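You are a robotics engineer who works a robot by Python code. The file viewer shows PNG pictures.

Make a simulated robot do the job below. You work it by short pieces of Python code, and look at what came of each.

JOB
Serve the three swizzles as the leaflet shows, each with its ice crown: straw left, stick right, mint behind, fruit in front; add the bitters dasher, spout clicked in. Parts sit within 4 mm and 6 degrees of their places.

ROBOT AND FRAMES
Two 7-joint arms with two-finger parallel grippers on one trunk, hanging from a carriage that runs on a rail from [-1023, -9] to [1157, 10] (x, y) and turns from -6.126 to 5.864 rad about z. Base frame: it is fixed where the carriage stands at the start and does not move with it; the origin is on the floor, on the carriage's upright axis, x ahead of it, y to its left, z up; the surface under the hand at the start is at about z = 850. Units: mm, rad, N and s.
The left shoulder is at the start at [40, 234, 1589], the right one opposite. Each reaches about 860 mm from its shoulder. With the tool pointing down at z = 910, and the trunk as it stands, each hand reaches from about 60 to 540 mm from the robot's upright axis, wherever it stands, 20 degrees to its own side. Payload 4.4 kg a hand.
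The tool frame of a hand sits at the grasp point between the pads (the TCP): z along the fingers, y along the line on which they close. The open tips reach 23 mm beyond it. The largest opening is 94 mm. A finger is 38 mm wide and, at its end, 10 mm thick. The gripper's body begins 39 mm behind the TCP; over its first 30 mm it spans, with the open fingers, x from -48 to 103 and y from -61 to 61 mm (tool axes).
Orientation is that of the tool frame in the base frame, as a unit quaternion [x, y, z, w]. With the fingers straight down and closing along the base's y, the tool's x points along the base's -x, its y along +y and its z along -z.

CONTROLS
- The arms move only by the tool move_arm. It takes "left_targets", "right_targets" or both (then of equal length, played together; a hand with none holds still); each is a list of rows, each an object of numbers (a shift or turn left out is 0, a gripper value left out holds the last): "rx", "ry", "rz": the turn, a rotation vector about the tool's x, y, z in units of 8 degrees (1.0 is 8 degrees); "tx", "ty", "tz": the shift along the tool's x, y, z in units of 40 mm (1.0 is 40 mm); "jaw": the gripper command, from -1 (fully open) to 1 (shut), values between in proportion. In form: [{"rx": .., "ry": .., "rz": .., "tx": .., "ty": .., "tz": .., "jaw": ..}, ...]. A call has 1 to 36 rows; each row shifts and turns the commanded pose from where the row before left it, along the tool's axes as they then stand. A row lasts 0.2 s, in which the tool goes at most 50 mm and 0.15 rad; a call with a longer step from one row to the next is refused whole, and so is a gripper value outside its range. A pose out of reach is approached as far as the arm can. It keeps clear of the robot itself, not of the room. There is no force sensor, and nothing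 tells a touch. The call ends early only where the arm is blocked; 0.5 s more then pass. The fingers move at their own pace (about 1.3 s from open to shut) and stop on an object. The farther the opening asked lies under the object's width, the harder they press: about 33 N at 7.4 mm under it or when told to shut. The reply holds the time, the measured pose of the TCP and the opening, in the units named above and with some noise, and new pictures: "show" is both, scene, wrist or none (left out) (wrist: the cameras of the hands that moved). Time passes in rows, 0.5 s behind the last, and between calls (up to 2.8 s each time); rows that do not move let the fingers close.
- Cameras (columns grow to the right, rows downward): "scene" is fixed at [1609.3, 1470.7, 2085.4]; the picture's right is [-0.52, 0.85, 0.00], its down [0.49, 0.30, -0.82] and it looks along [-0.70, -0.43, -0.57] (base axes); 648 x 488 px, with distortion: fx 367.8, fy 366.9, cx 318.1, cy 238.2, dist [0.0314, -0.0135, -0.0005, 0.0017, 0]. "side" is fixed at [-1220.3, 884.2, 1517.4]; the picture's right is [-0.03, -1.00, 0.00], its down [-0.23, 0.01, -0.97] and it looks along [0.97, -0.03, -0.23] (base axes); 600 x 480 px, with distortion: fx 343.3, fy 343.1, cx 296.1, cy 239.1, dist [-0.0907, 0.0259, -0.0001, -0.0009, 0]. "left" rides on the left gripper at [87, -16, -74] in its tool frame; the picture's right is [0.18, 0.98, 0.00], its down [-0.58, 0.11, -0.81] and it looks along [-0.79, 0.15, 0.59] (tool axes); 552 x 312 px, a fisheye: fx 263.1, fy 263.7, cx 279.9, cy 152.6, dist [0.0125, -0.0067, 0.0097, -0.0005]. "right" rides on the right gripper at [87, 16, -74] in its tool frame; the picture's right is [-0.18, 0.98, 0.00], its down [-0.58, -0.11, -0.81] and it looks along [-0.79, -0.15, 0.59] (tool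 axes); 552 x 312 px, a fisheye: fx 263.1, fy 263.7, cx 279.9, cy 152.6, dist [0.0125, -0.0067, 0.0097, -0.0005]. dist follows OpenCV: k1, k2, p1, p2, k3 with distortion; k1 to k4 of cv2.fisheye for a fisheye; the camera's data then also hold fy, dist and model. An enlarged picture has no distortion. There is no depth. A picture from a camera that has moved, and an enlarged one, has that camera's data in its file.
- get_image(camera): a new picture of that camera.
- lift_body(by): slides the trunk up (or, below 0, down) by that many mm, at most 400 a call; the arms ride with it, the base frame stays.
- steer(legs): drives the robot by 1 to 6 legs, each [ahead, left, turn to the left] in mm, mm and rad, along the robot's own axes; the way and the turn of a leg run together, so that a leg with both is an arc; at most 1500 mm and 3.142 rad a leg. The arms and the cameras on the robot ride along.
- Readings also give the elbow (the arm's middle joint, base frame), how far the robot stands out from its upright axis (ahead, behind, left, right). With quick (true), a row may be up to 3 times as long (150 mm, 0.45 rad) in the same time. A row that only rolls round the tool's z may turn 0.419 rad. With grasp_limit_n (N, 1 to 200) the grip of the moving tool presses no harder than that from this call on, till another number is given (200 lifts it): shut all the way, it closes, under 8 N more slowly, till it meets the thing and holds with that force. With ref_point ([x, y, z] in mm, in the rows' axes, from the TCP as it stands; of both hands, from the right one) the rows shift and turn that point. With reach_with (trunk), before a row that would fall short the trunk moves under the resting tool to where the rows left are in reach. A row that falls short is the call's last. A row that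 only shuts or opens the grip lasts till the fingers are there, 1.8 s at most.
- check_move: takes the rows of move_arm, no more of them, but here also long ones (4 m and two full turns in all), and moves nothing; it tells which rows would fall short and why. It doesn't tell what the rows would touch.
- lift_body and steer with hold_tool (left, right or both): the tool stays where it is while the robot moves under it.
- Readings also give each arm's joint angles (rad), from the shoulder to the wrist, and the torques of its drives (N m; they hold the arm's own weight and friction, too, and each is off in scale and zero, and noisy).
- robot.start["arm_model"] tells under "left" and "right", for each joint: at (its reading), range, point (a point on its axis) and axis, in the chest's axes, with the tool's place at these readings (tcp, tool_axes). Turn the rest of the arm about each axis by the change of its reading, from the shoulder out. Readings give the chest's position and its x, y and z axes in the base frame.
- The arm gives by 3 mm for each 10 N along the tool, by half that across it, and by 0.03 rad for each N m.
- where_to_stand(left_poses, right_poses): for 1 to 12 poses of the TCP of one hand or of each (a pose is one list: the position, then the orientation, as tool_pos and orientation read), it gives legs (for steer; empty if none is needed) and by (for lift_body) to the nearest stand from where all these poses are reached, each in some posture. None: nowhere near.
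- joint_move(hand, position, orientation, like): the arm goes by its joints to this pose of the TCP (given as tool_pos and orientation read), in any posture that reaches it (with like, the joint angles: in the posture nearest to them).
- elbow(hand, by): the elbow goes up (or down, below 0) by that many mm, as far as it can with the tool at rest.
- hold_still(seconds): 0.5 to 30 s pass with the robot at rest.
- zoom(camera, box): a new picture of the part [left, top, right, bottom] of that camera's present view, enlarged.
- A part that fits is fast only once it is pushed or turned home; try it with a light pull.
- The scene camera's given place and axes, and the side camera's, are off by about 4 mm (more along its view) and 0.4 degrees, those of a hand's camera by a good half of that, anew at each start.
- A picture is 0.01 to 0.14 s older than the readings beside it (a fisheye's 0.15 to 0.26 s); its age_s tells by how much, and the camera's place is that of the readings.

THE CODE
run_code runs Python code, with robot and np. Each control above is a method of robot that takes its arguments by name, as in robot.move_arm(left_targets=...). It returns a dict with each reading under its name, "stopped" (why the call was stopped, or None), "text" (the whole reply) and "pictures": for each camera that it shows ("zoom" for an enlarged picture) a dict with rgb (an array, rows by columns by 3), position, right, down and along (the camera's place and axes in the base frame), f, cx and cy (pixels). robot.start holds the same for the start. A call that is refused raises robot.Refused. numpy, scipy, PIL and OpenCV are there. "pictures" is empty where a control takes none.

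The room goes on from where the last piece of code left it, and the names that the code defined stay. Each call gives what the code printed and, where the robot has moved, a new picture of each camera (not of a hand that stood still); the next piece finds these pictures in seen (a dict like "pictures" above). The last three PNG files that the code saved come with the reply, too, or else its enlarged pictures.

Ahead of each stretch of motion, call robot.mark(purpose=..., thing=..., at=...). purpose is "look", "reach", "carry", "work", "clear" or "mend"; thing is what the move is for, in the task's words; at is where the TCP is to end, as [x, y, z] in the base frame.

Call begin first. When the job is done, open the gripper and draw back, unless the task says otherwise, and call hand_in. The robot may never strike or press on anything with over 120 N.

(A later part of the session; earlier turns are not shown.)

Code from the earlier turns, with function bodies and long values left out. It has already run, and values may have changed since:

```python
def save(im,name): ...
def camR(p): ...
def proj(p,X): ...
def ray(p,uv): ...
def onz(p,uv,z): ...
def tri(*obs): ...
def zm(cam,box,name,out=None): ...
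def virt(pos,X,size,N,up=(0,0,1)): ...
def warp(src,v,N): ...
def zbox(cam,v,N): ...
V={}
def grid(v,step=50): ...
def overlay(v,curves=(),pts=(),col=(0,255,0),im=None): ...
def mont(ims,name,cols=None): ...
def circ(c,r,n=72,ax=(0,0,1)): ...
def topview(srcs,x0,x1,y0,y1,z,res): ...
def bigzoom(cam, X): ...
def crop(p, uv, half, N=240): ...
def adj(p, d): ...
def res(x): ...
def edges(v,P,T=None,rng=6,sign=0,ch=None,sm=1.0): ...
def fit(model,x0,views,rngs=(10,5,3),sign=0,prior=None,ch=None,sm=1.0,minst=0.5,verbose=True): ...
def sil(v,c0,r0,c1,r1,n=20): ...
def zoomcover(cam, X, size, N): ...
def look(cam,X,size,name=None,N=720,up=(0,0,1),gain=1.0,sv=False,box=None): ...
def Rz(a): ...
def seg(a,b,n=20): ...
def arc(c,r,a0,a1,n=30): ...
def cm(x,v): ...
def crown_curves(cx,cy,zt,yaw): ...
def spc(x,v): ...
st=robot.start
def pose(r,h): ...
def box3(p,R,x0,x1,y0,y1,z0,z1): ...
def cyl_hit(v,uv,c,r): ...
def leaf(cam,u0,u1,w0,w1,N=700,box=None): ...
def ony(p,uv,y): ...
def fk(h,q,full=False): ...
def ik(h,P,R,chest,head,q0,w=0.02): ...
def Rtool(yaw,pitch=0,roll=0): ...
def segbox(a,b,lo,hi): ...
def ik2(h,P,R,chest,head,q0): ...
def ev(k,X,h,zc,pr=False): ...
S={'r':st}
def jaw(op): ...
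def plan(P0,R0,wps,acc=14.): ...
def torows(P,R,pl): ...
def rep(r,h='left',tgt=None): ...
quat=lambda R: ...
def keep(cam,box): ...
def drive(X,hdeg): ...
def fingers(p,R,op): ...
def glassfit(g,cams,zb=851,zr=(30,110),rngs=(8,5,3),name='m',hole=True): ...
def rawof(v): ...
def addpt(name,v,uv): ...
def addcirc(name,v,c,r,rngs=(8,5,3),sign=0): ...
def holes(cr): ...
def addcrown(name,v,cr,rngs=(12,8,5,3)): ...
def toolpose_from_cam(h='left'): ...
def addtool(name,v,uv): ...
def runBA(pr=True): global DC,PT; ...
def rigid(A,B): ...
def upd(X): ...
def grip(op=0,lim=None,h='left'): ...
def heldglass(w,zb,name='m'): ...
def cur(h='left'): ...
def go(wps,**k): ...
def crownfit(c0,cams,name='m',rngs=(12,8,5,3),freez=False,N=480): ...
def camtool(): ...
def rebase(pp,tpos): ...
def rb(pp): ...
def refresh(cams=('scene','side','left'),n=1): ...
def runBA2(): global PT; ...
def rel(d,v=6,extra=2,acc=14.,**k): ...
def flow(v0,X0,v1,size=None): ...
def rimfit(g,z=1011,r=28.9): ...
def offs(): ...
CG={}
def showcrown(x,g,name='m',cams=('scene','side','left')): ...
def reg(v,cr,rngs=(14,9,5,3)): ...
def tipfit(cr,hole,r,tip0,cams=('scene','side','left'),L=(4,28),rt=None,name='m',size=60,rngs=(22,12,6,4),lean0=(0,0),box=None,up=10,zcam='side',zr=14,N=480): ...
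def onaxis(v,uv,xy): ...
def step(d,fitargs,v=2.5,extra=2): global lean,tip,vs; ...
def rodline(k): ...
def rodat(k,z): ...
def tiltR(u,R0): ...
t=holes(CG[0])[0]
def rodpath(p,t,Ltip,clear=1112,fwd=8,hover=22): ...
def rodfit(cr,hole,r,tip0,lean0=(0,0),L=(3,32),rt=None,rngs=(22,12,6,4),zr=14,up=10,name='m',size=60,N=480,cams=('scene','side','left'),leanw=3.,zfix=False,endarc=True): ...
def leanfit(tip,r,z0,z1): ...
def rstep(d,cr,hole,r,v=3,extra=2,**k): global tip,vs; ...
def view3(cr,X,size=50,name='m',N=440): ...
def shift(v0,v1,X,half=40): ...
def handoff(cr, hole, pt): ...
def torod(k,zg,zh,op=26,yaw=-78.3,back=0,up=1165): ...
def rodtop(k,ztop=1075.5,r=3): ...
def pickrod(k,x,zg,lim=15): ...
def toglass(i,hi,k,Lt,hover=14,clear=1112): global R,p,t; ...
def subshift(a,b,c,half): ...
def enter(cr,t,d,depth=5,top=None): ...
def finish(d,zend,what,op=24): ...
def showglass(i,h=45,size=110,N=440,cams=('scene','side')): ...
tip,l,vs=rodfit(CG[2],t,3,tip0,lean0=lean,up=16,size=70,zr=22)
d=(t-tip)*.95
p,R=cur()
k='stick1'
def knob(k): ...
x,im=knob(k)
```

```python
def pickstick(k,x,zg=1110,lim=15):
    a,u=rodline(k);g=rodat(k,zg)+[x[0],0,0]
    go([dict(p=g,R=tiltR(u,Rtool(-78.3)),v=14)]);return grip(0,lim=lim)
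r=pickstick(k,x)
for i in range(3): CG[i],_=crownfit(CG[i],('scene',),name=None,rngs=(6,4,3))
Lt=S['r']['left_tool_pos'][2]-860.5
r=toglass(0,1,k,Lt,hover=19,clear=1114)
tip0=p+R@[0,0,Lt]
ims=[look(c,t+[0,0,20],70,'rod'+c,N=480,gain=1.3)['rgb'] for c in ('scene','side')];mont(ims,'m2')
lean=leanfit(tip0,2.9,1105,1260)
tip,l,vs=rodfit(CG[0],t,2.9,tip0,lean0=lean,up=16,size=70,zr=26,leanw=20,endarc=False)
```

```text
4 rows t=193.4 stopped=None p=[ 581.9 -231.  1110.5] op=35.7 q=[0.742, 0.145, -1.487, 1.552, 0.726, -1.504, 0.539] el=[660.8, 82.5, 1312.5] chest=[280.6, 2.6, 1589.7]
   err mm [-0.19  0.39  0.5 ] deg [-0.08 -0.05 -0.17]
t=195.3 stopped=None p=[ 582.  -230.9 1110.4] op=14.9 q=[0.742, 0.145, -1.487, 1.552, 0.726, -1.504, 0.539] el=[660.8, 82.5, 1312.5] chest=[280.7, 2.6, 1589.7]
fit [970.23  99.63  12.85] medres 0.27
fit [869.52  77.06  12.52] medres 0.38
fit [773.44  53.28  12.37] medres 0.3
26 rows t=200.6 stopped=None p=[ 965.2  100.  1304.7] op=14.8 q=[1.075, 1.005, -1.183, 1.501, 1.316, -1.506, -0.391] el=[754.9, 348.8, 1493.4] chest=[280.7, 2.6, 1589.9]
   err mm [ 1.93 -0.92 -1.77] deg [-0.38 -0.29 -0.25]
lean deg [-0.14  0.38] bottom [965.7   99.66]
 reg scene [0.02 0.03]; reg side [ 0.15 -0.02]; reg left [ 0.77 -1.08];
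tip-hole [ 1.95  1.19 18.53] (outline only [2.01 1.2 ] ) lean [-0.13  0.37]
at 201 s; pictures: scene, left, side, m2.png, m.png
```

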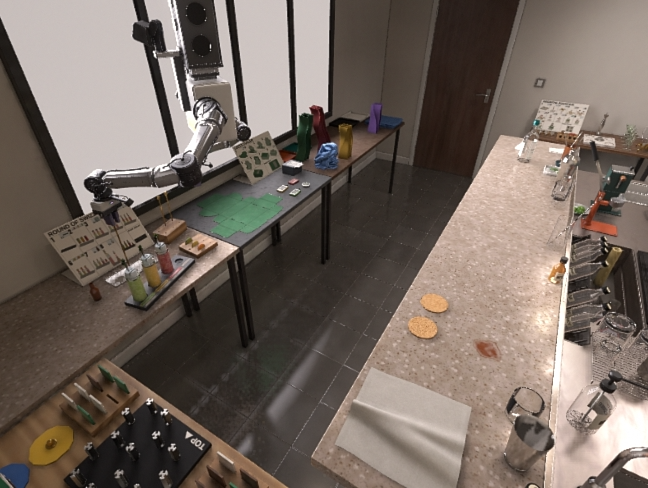

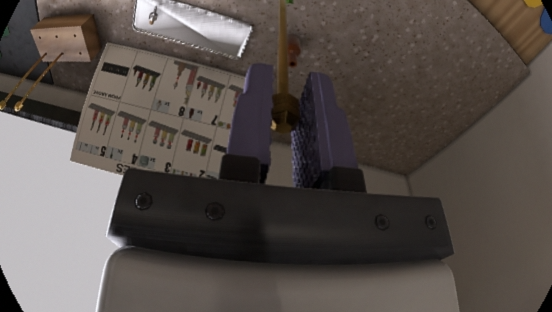

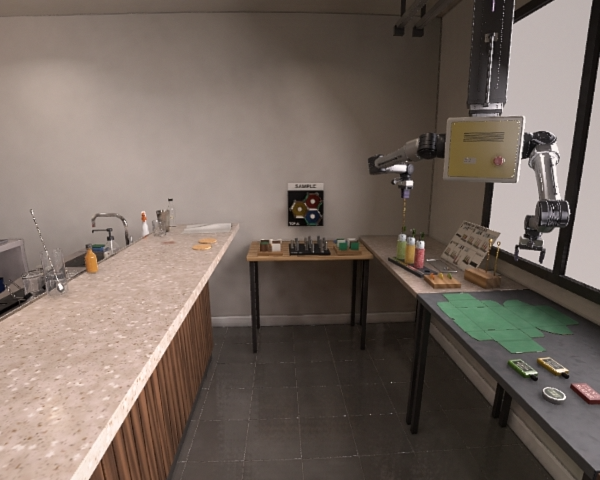

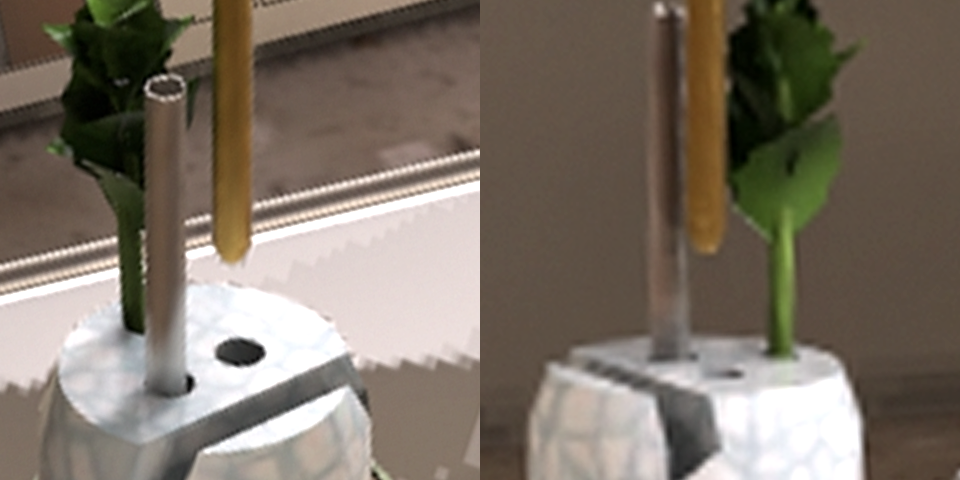

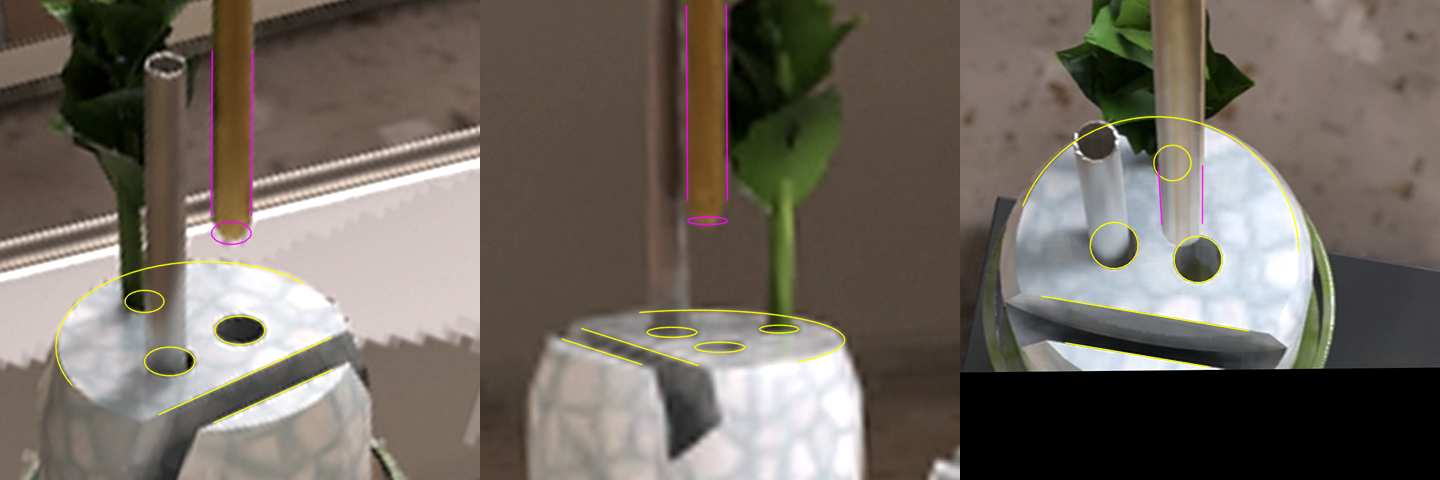

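```python
def enter2(cr,t,depth=6,top=(0,0,14),gain=.9):
    p,R=pose(S['r'],'left');X=p+R@[0,0,18]
    a=look('side',X,100,N=600,gain=1.5);ga=look('left',p+R@np.array(top),40,N=300,gain=2.5)
    h=tip[2]-t[2];d=(t-tip)*gain
    p,R=cur()
    go([dict(p=p+[d[0],d[1],-h*.5],v=4,b=1),dict(p=p+[d[0],d[1],-h+2],v=4,b=1),dict(p=p+[d[0],d[1],-h-depth],v=3)],extra=2);refresh()
    b=look('side',X,100,N=600,gain=1.5);p,R=pose(S['r'],'left');gb=look('left',p+R@np.array(top),40,N=300,gain=2.5)
    sh,s=subshift(a['rgb'],b['rgb'],[300,230],110);dz=sh[1]/6/np.cos(np.radians(6))
    print('hand sank',round(dz,1),'of',round(h+depth,1),'-> depth',round(dz-h,1),'match',round(s,2))
    view3(cr,t+[0,0,5],size=40,N=360,name='m');mont([ga['rgb'],gb['rgb']],'m2')
    return dz-h
dep=enter2(CG[0],t)
```

```text
9 rows t=202.5 stopped=None p=[ 964.    98.8 1278.8] op=14.8 q=[1.037, 0.991, -1.192, 1.484, 1.295, -1.461, -0.391] el=[752.2, 349.0, 1483.7] chest=[280.6, 2.6, 1589.9]
   err mm [ 0.55 -0.13 -1.37] deg [0.07 0.09 0.09]
hand sank 25.5 of 24.5 -> depth 6.9 match 1.0
at 203 s; pictures: scene, left, side, m.png, m2.png
```

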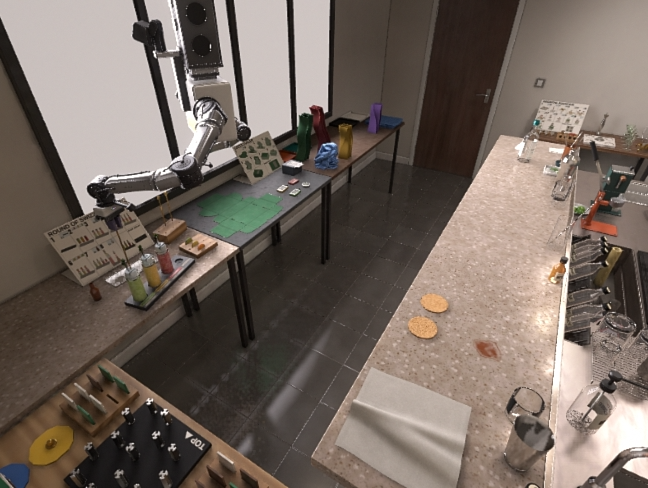

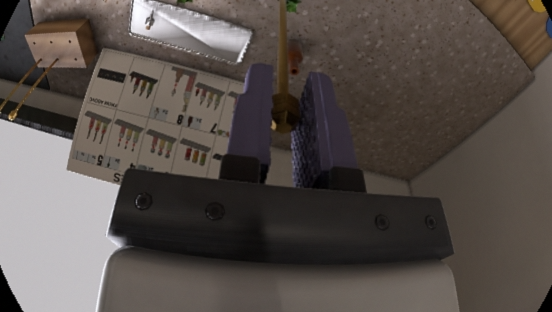

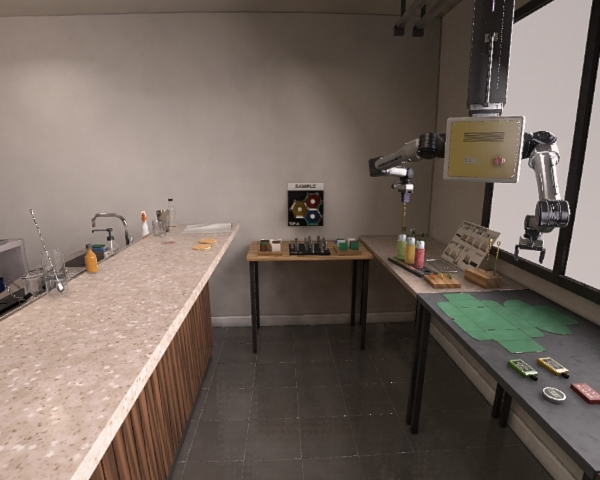

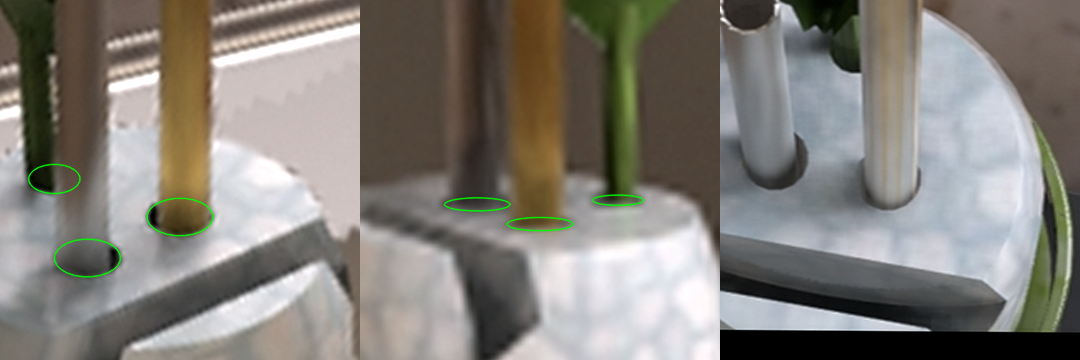

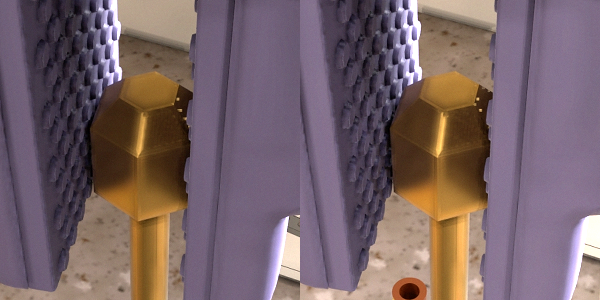

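```python
def finishstick(dep,d0,what):
    rem=(t[2]-dep)-874.6-1.2;d=np.array(d0)-np.radians(lean)*rem
    rel([[d0[0],d0[1],-8],[d[0]*.9,d[1]*.9,-rem+14],[d[0],d[1],-rem]],v=22,extra=0)
    robot.mark(purpose='clear',thing=what,at=[t[0],t[1],1180])
    return grip(30)
r=finishstick(dep,[.3,-.2],'first swizzle stick')
k='stick2'
r=torod(k,1110,1146,op=36,up=1178)
refresh()
def showglass(i,h=45,size=110,N=440,cams=('scene','side')):
    c=np.array(CG[i][:3]);hh=holes(CG[i]);return [overlay(v,crown_curves(*CG[i])[:5],[hh[0]+[0,0,52],hh[1]+[0,0,72.3]]) for v in [look(cam,c+[0,0,h],size,N=N,gain=1.3) for cam in cams]]
x,im=knob(k);mont(showglass(0)+[im],'m')
```

```text
9 rows t=204.8 stopped=None p=[ 963.6   97.6 1123.5] op=14.8 q=[0.846, 0.82, -1.223, 1.171, 1.201, -1.194, -0.51] el=[740.1, 305.9, 1415.1] chest=[280.7, 2.6, 1589.9]
   err mm [-1.07  0.04 -0.47] deg [ 0.07  0.09 -0.  ]
t=205.7 stopped=None p=[ 963.1   98.8 1124.6] op=29.9 q=[0.848, 0.822, -1.223, 1.173, 1.201, -1.196, -0.508] el=[743.7, 302.6, 1415.7] chest=[280.7, 2.6, 1589.9]
22 rows t=210.5 stopped=None p=[ 523.3 -245.6 1147.2] op=35.8 q=[0.733, 0.063, -1.492, 1.648, 0.719, -1.641, 0.663] el=[648.2, 57.9, 1313.0] chest=[280.6, 2.6, 1590.0]
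   err mm [ 1.03 -1.75  1.2 ] deg [ 0.15  0.27 -0.09]
fit [-0.42] medres 0.22
at 211 s; pictures: scene, left, side, m.png
```

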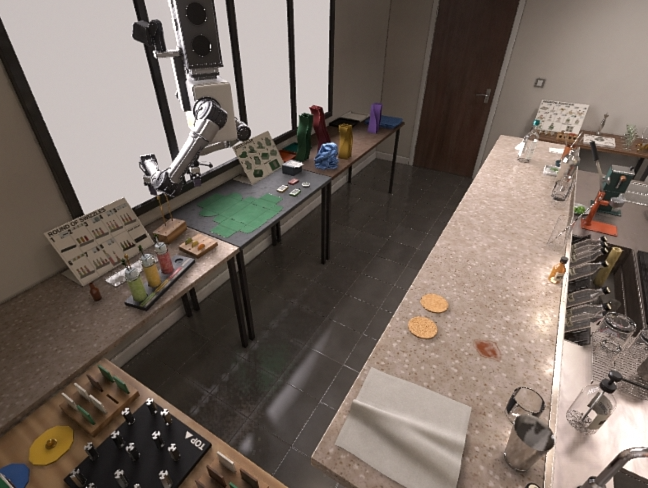

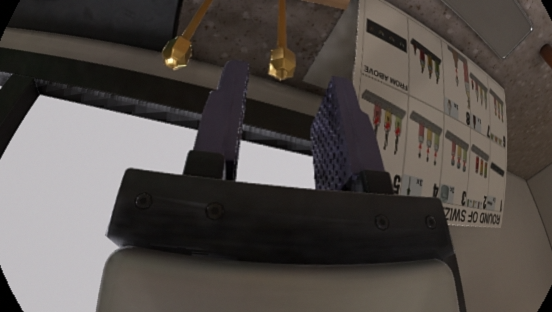

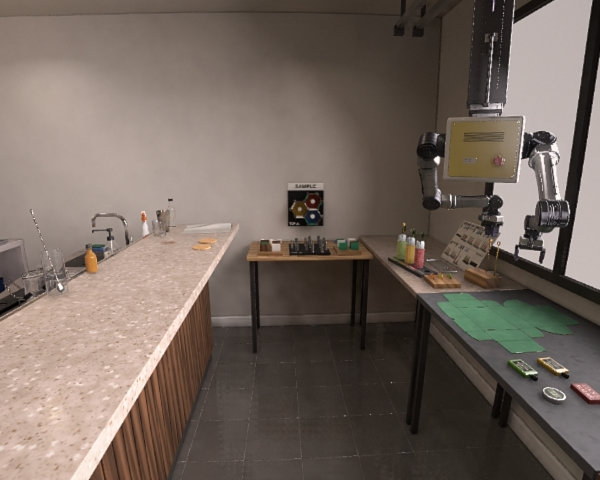

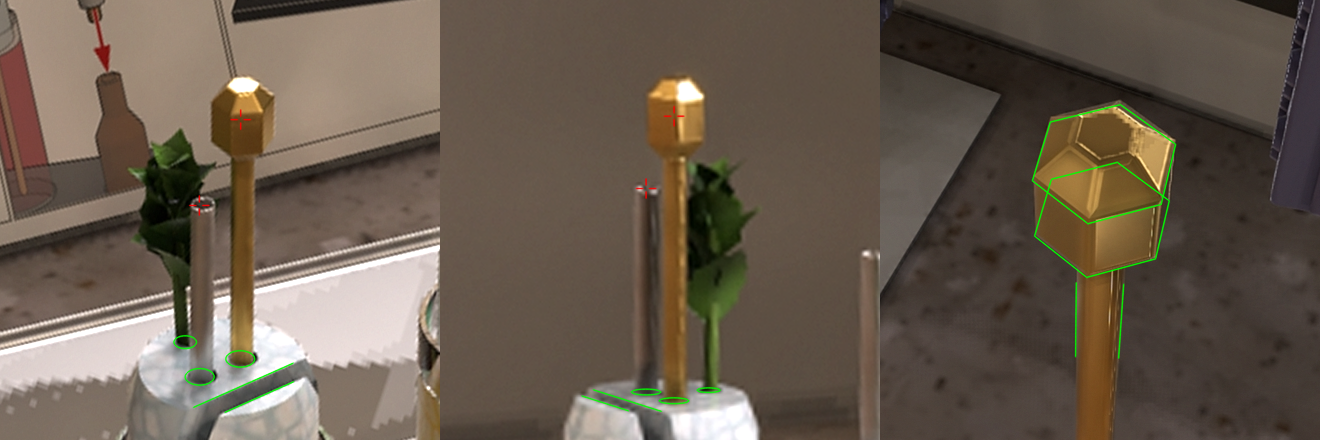

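```python
r=pickstick(k,x)
Lt=S['r']['left_tool_pos'][2]-860.5
r=toglass(1,1,k,Lt,hover=19,clear=1114)
tip0=p+R@[0,0,Lt]
lean=leanfit(tip0,2.9,1125,1260)
tip,l,vs=rodfit(CG[1],t,2.9,tip0,lean0=lean,rt=1.7,up=16,size=70,zr=26,leanw=20,endarc=False)
```

```text
4 rows t=211.7 stopped=None p=[ 522.1 -244.  1109.3] op=35.8 q=[0.693, 0.058, -1.52, 1.562, 0.679, -1.559, 0.632] el=[636.0, 62.6, 1301.0] chest=[280.6, 2.6, 1590.0]
   err mm [-0.59  0.03 -0.7 ] deg [ 0.13  0.43 -0.09]
t=213.5 stopped=None p=[ 521.6 -243.8 1111.8] op=15.1 q=[0.695, 0.058, -1.518, 1.564, 0.679, -1.56, 0.632] el=[636.0, 62.6, 1301.0] chest=[280.7, 2.6, 1590.0]
25 rows t=218.6 stopped=None p=[ 862.    78.5 1305.5] op=15.1 q=[1.018, 1.087, -1.213, 1.887, 1.293, -1.52, -0.082] el=[735.9, 380.0, 1492.0] chest=[279.8, 1.7, 1589.9]
   err mm [-0.55  0.12 -2.37] deg [ 0.14  0.18 -0.25]
lean deg [-0.43 -0.  ] bottom [863.44  78.77]
 reg scene [0.05 0.06]; reg side [-0.16  0.12]; reg left [ 0.32 -1.27];
tip-hole [ 0.71  3.02 17.8 ] (outline only [0.69 2.99] ) lean [-0.43  0.  ]
at 219 s; pictures: scene, left, side, m.png
```

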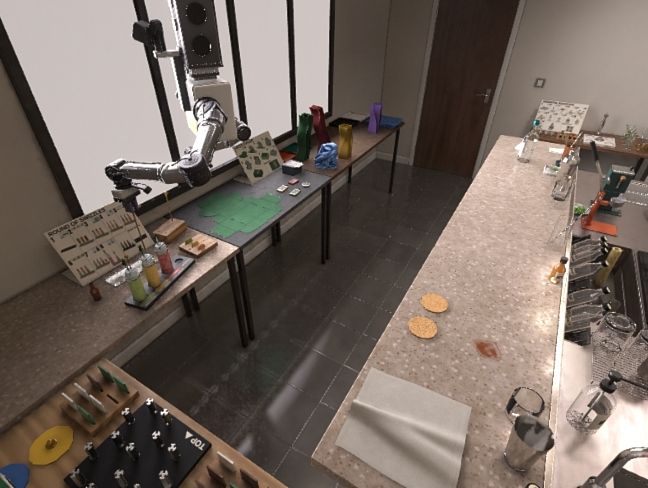

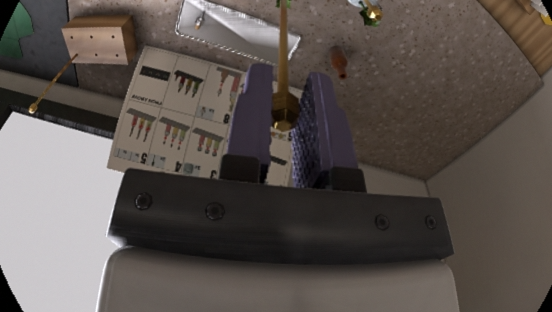

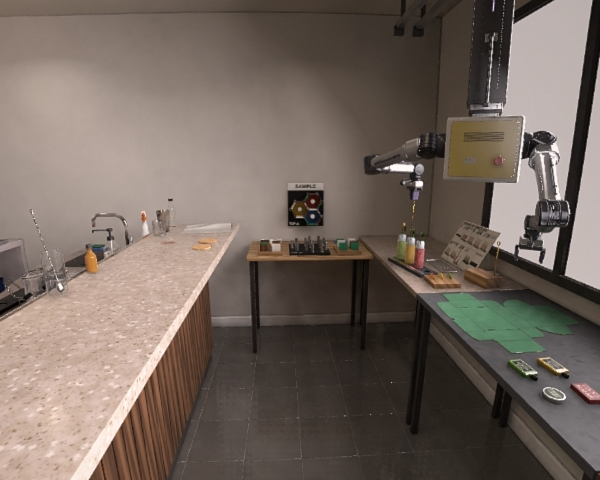

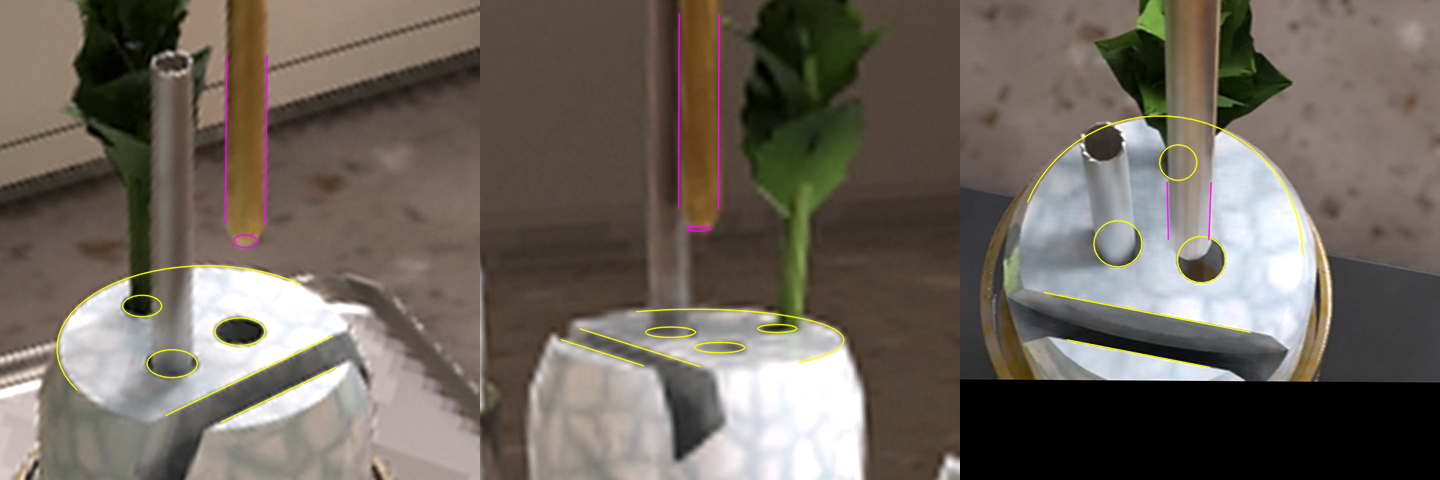

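```python
dep=enter2(CG[1],t,gain=.95)
```

```text
9 rows t=220.5 stopped=None p=[ 862.4   75.8 1282.6] op=15.1 q=[0.983, 1.066, -1.227, 1.855, 1.26, -1.48, -0.087] el=[739.7, 374.5, 1484.4] chest=[279.8, 1.7, 1589.9]
   err mm [1.08 0.17 0.9 ] deg [ 0.13  0.34 -0.25]
hand sank 24.5 of 23.8 -> depth 6.7 match 1.0
at 221 s; pictures: scene, left, side, m.png, m2.png
```

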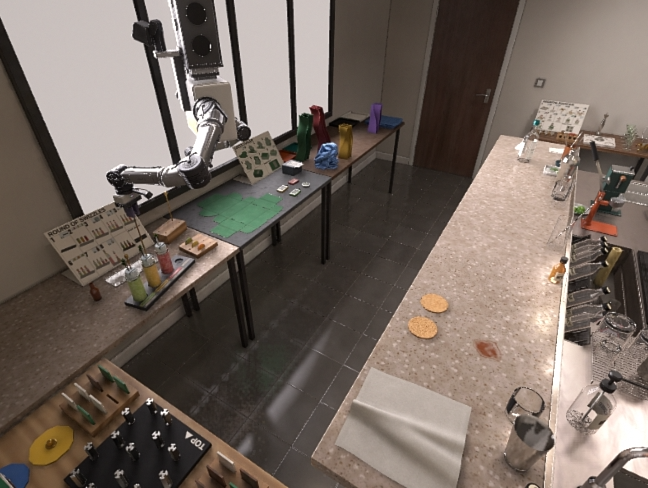

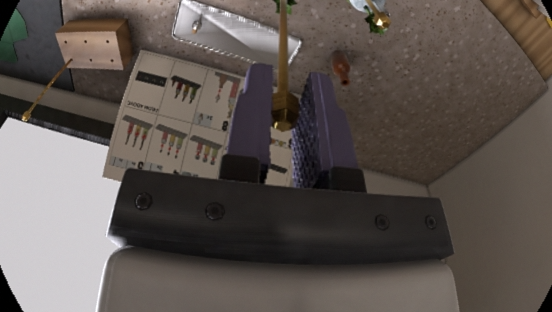

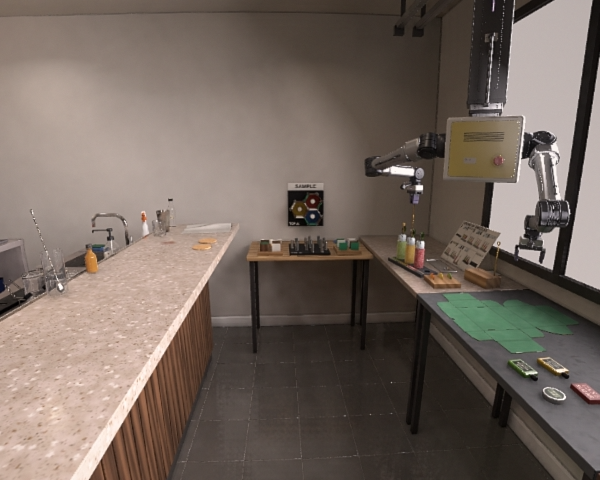

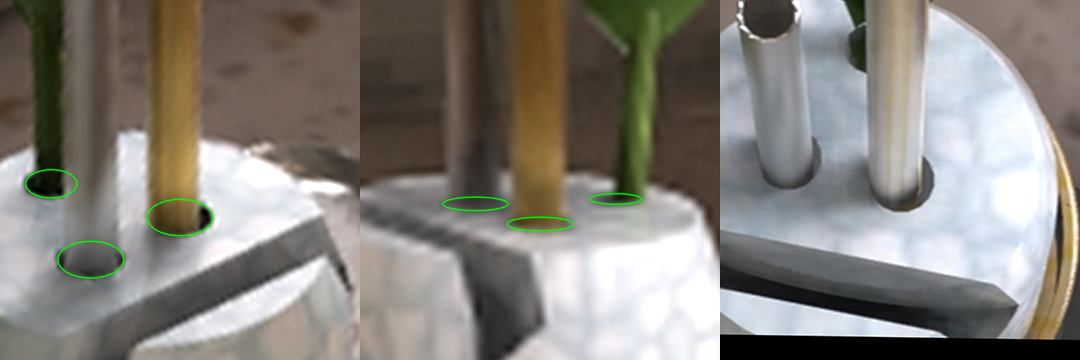

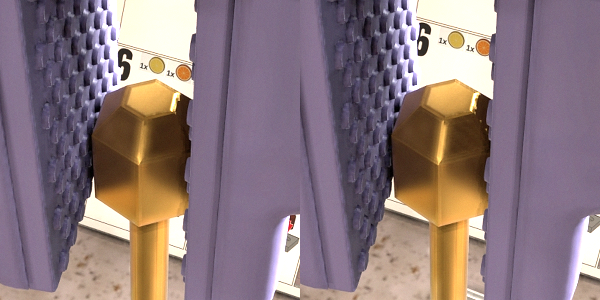

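```python
r=finishstick(dep,[-.7,0],'second swizzle stick')
k='stick3'
r=torod(k,1110,1146,op=36,up=1178)
refresh()
x,im=knob(k);mont(showglass(1)+[im],'m')
```

```text
9 rows t=222.6 stopped=None p=[ 860.8   77.5 1125.7] op=15.1 q=[0.796, 0.927, -1.328, 1.58, 1.101, -1.199, -0.157] el=[728.1, 344.6, 1421.2] chest=[281.1, 1.1, 1589.2]
   err mm [-2.07  1.7  -1.8 ] deg [ 0.13  0.34 -0.25]
t=223.6 stopped=None p=[ 860.9   77.5 1125.7] op=30.0 q=[0.796, 0.927, -1.326, 1.58, 1.101, -1.199, -0.148] el=[728.1, 344.6, 1421.2] chest=[281.2, 1.1, 1589.2]
21 rows t=228.1 stopped=None p=[ 465.6 -257.4 1147.4] op=36.0 q=[0.714, -0.037, -1.564, 1.635, 0.7, -1.66, 0.775] el=[620.9, 28.9, 1304.4] chest=[281.2, 1.1, 1589.0]
   err mm [ 1.69 -1.27  1.4 ] deg [0.22 0.14 0.16]
fit [0.24] medres 1.18
at 228 s; pictures: scene, left, side, m.png
```

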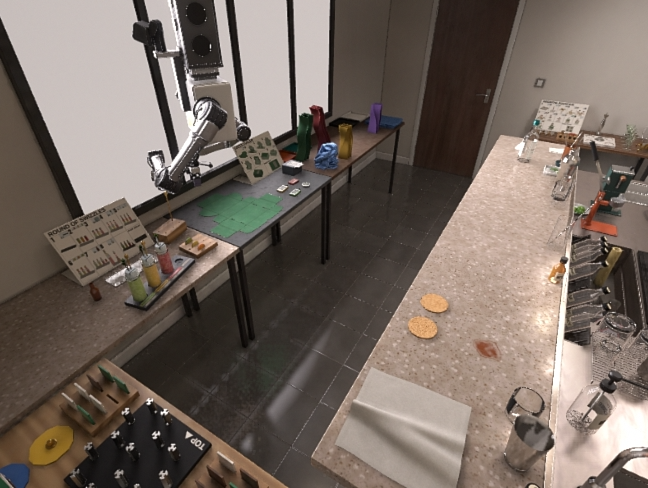

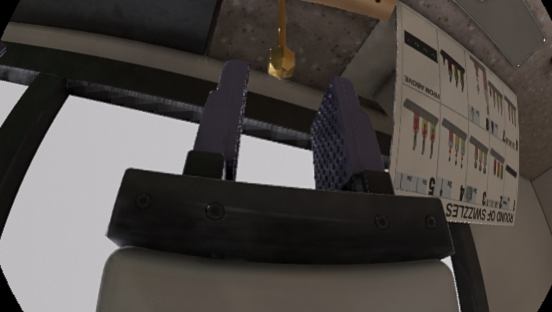

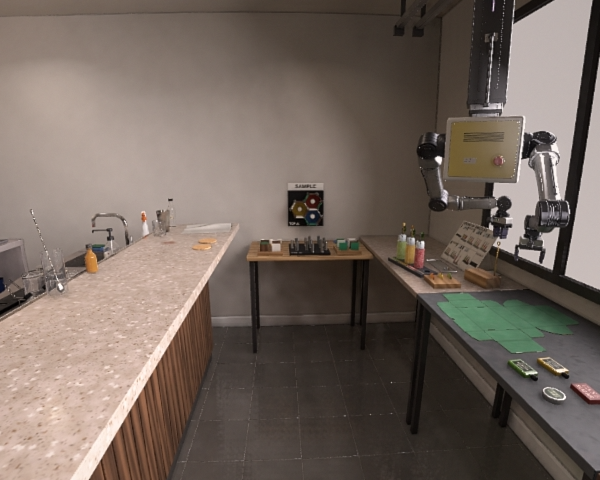

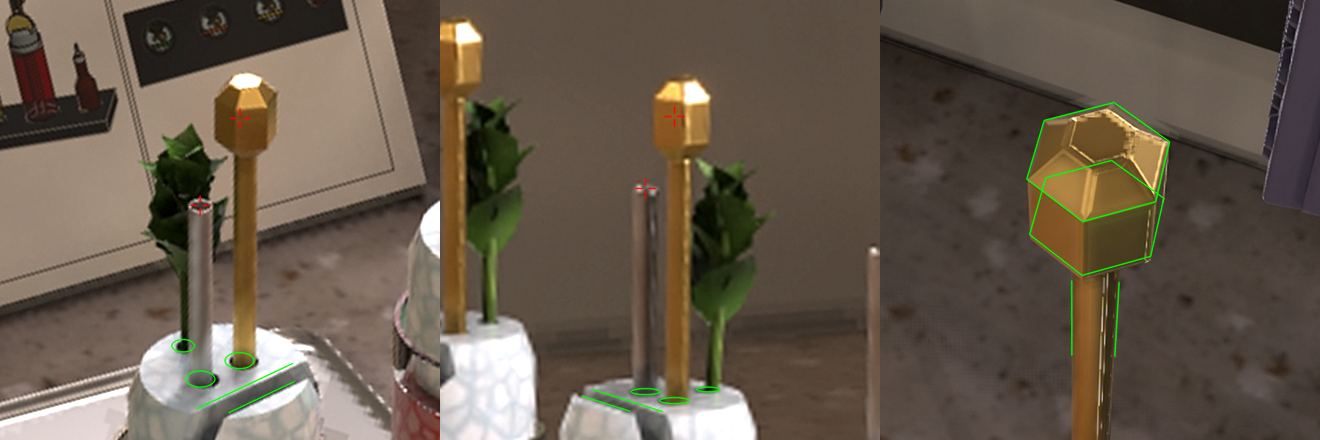

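```python
r=pickstick(k,x)
Lt=S['r']['left_tool_pos'][2]-860.5
r=toglass(2,1,k,Lt,hover=19,clear=1114)
tip0=p+R@[0,0,Lt]
lean=leanfit(tip0,2.9,1125,1260)
tip,l,vs=rodfit(CG[2],t,2.9,tip0,lean0=lean,rt=1.7,up=16,size=70,zr=26,leanw=20,endarc=False)
```

```text
4 rows t=229.3 stopped=None p=[ 464.5 -257.1 1109.8] op=36.0 q=[0.675, -0.04, -1.593, 1.545, 0.658, -1.578, 0.742] el=[609.4, 33.4, 1299.6] chest=[281.2, 1.1, 1589.0]
   err mm [-0.41 -0.75 -0.2 ] deg [0.22 0.14 0.16]
t=231.2 stopped=None p=[ 464.4 -257.1 1109.8] op=15.0 q=[0.675, -0.04, -1.593, 1.545, 0.658, -1.576, 0.742] el=[609.4, 33.4, 1299.6] chest=[281.2, 1.1, 1589.0]
24 rows t=236.1 stopped=None p=[ 766.3   56.  1305. ] op=14.9 q=[0.995, 1.084, -1.276, 2.176, 1.236, -1.541, 0.218] el=[736.4, 379.6, 1489.9] chest=[280.7, 1.8, 1590.5]
   err mm [-0.18  1.38 -0.7 ] deg [0.21 0.27 0.  ]
lean deg [0.08 0.06] bottom [764.9   55.36]
 reg scene [0.05 0.04]; reg side [-0.27 -0.17]; reg left [0.86 1.04];
tip-hole [-2.15  3.25 17.53] (outline only [-2.12  3.32] ) lean [0.08 0.06]
at 236 s; pictures: scene, left, side, m.png
```

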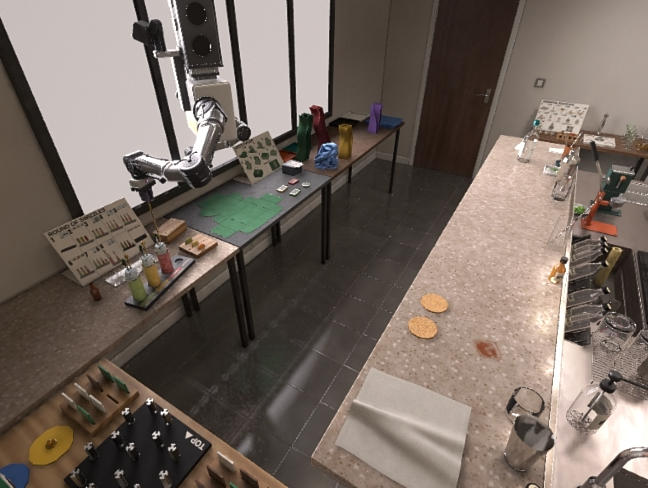

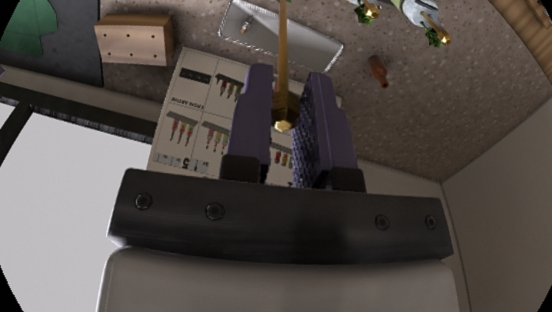

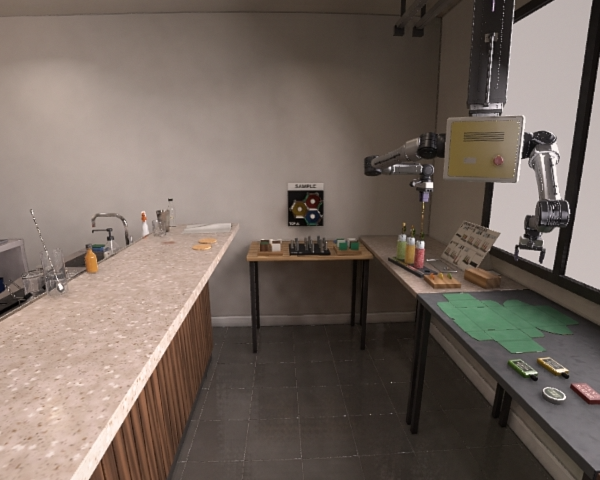

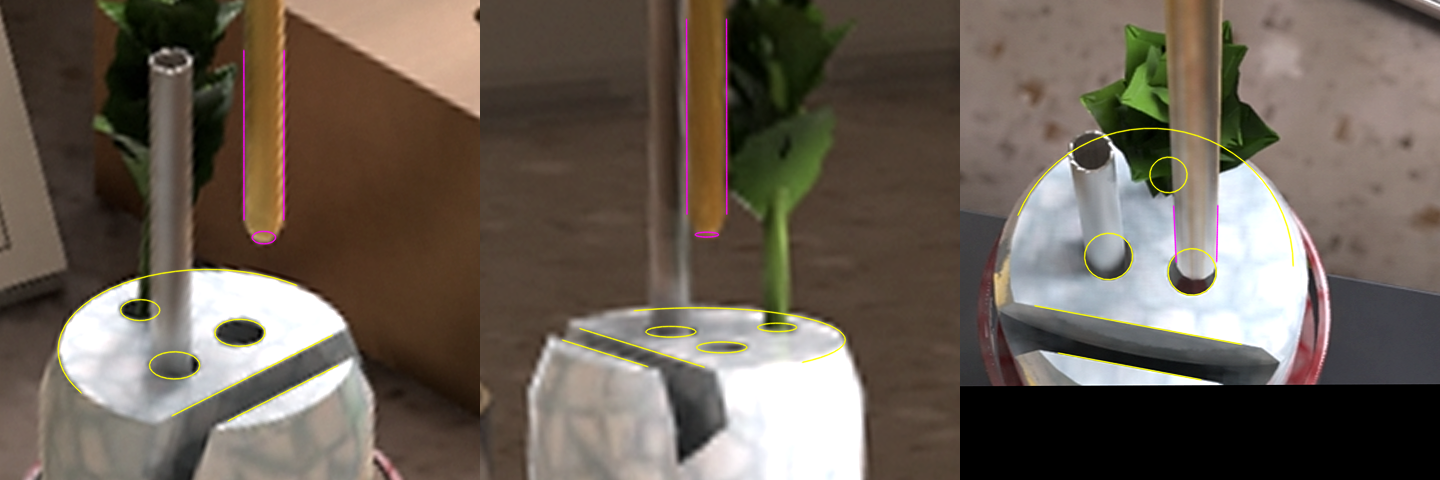

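```python
dep=enter2(CG[2],t,gain=.93)
```

```text
9 rows t=238.0 stopped=None p=[ 767.6   53.  1280.9] op=14.9 q=[0.958, 1.065, -1.295, 2.14, 1.19, -1.504, 0.208] el=[736.8, 377.6, 1479.5] chest=[280.7, 1.8, 1590.5]
   err mm [-0.7   0.02 -0.57] deg [0.21 0.27 0.  ]
hand sank 23.5 of 23.5 -> depth 5.9 match 1.0
at 238 s; pictures: scene, left, side, m.png, m2.png
```

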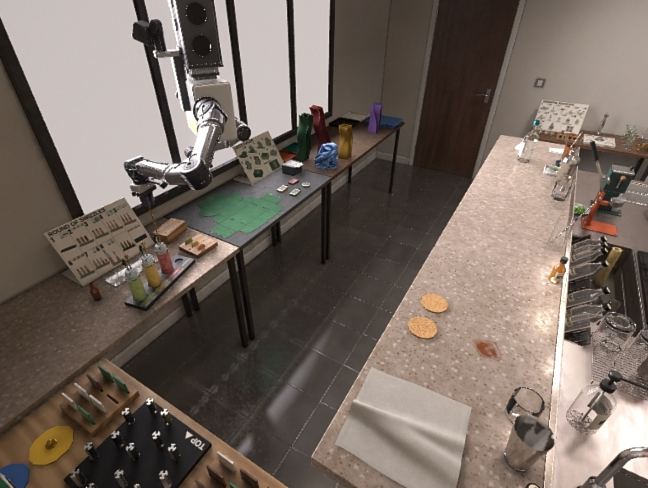

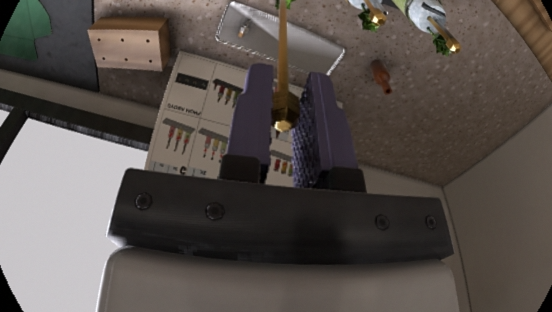

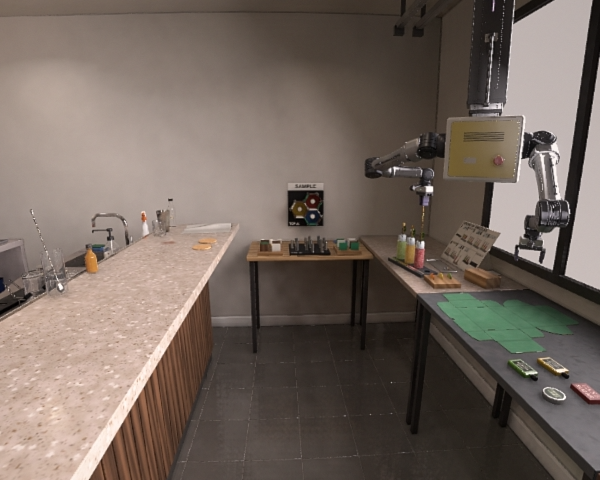

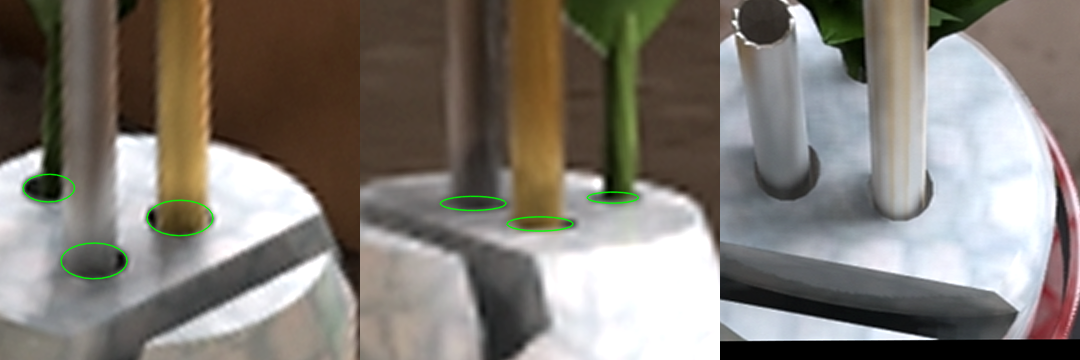

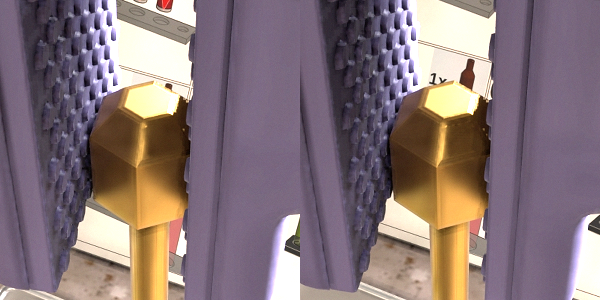

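```python
r=finishstick(dep,[.2,-.2],'third swizzle stick')
refresh()
p,R=pose(S['r'],'left');ims=[]
for c in ('side','scene'):
    v=look(c,p+R@[20,0,-30],200,'body'+c,N=760,gain=1.8)
    ims.append(overlay(v,box3(p,R,-27,27,-50,50,-58,-39)+box3(p,R,-48,-27,-15,15,-85,-48)+fingers(p,R,30)))
mont(ims,'m')
```

```text
9 rows t=240.2 stopped=None p=[ 768.6   52.4 1124.9] op=14.9 q=[0.738, 0.93, -1.391, 1.845, 0.953, -1.243, 0.134] el=[719.3, 347.9, 1410.7] chest=[280.7, 1.8, 1590.5]
   err mm [ 1.01 -0.25 -0.33] deg [0.21 0.27 0.  ]
t=241.0 stopped=None p=[ 768.9   52.6 1124.6] op=29.8 q=[0.738, 0.93, -1.391, 1.843, 0.953, -1.241, 0.133] el=[719.4, 350.6, 1409.3] chest=[280.7, 1.8, 1590.5]
at 241 s; pictures: scene, left, side, m.png
```

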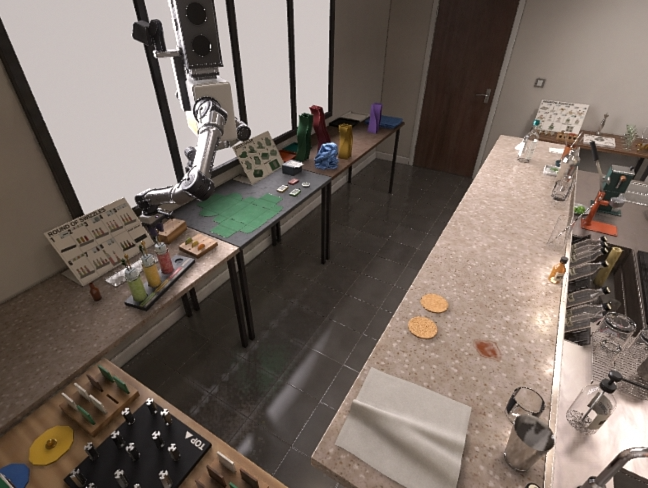

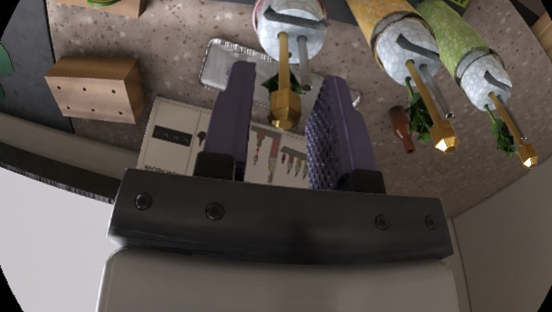

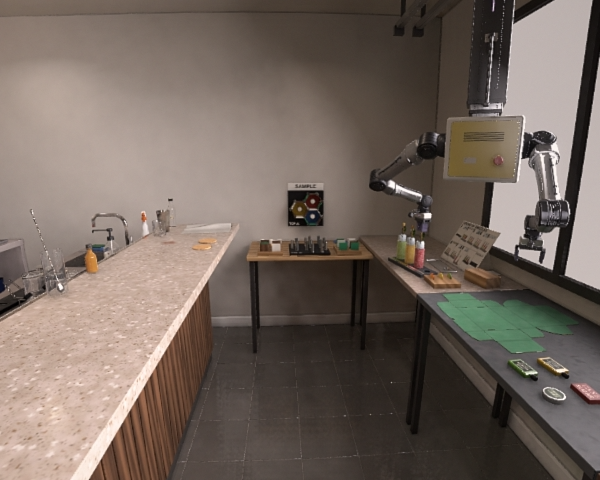

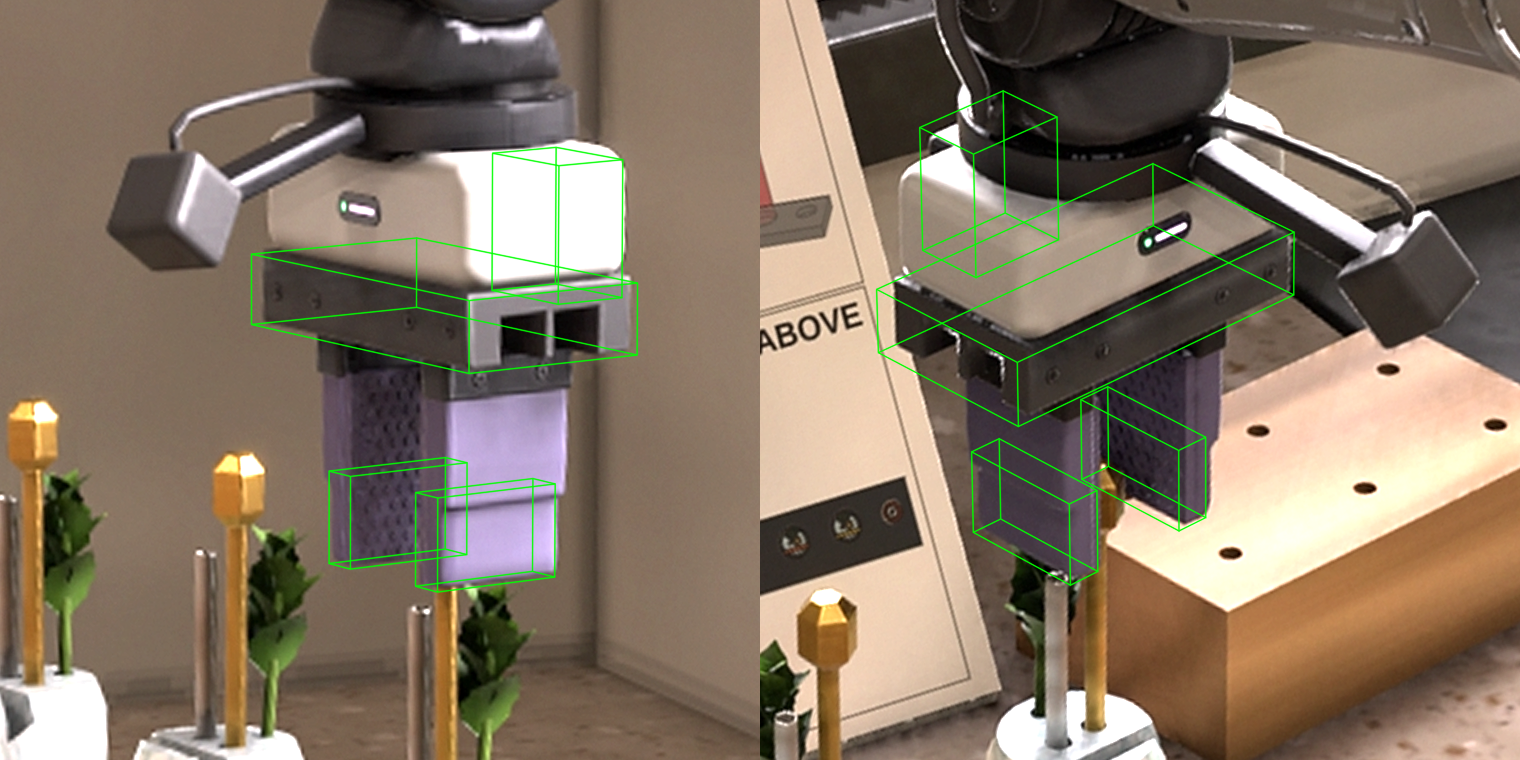

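```python
v=V['leftscene'];p0,R0_=pose(st,'left')
for u in ((222,424),(222,345),(172,397),(172,330)):
    d=R0_.T@ray(v,u);o=R0_.T@(v['position']-p0);print(o+d*(-48-o[0])/d[0])
c=crop(v,(215,380),75,600);save(overlay(c,box3(p0,R0_,-48,-27,-17,17,-85,-48)),'m.png')
FR={'lime':upd([544.3,-37.3,881]),'lemon':upd([545.4,12.5,881]),'orange':upd([546.4,62.4,881])};print(FR)
for i in range(3): CG[i],_=crownfit(CG[i],('scene',),name=None,rngs=(6,4,3))
KN=[]
for i in range(3):
    h=holes(CG[i]);o=[]
    for hh,rr,z0,z1 in ((h[0],3,1060,1086),(h[1],2.9,1060,1095)):
        vs=[look(c,hh+[0,0,40],70,N=420,gain=1.3) for c in ('scene','side')]
        x=fit(lambda x,v:sil(v,[x[0],x[1],z0],rr,[x[0],x[1],z1],rr),hh[:2],vs,rngs=(10,5,3),verbose=False)
        o.append(Rz(-12.75)[:2,:2]@(x-CG[i][:2]))
    print(i,'straw, stick in crown axes at mid height',o)
```

```text
[-48.    25.03 -52.18]
[-48.    25.54 -86.69]
[-48.    -8.64 -51.48]
[-48.    -7.97 -81.19]
{'lime': array([546.66, -38.02, 880.58]), 'lemon': array([547.73,  11.78, 880.57]), 'orange': array([548.7 ,  61.68, 880.55])}
fit [969.24  99.59  12.73] medres 0.24
fit [868.71  78.09  12.19] medres 0.23
fit [773.7   53.75  11.76] medres 0.29
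0 straw, stick in crown axes at mid height [array([6.7 , 0.23]), array([-6.49, -0.19])]
1 straw, stick in crown axes at mid height [array([ 7.11, -1.07]), array([-6.47,  0.35])]
2 straw, stick in crown axes at mid height [array([ 6.46, -0.76]), array([-7.23,  0.26])]
at 241 s; pictures: m.png
```

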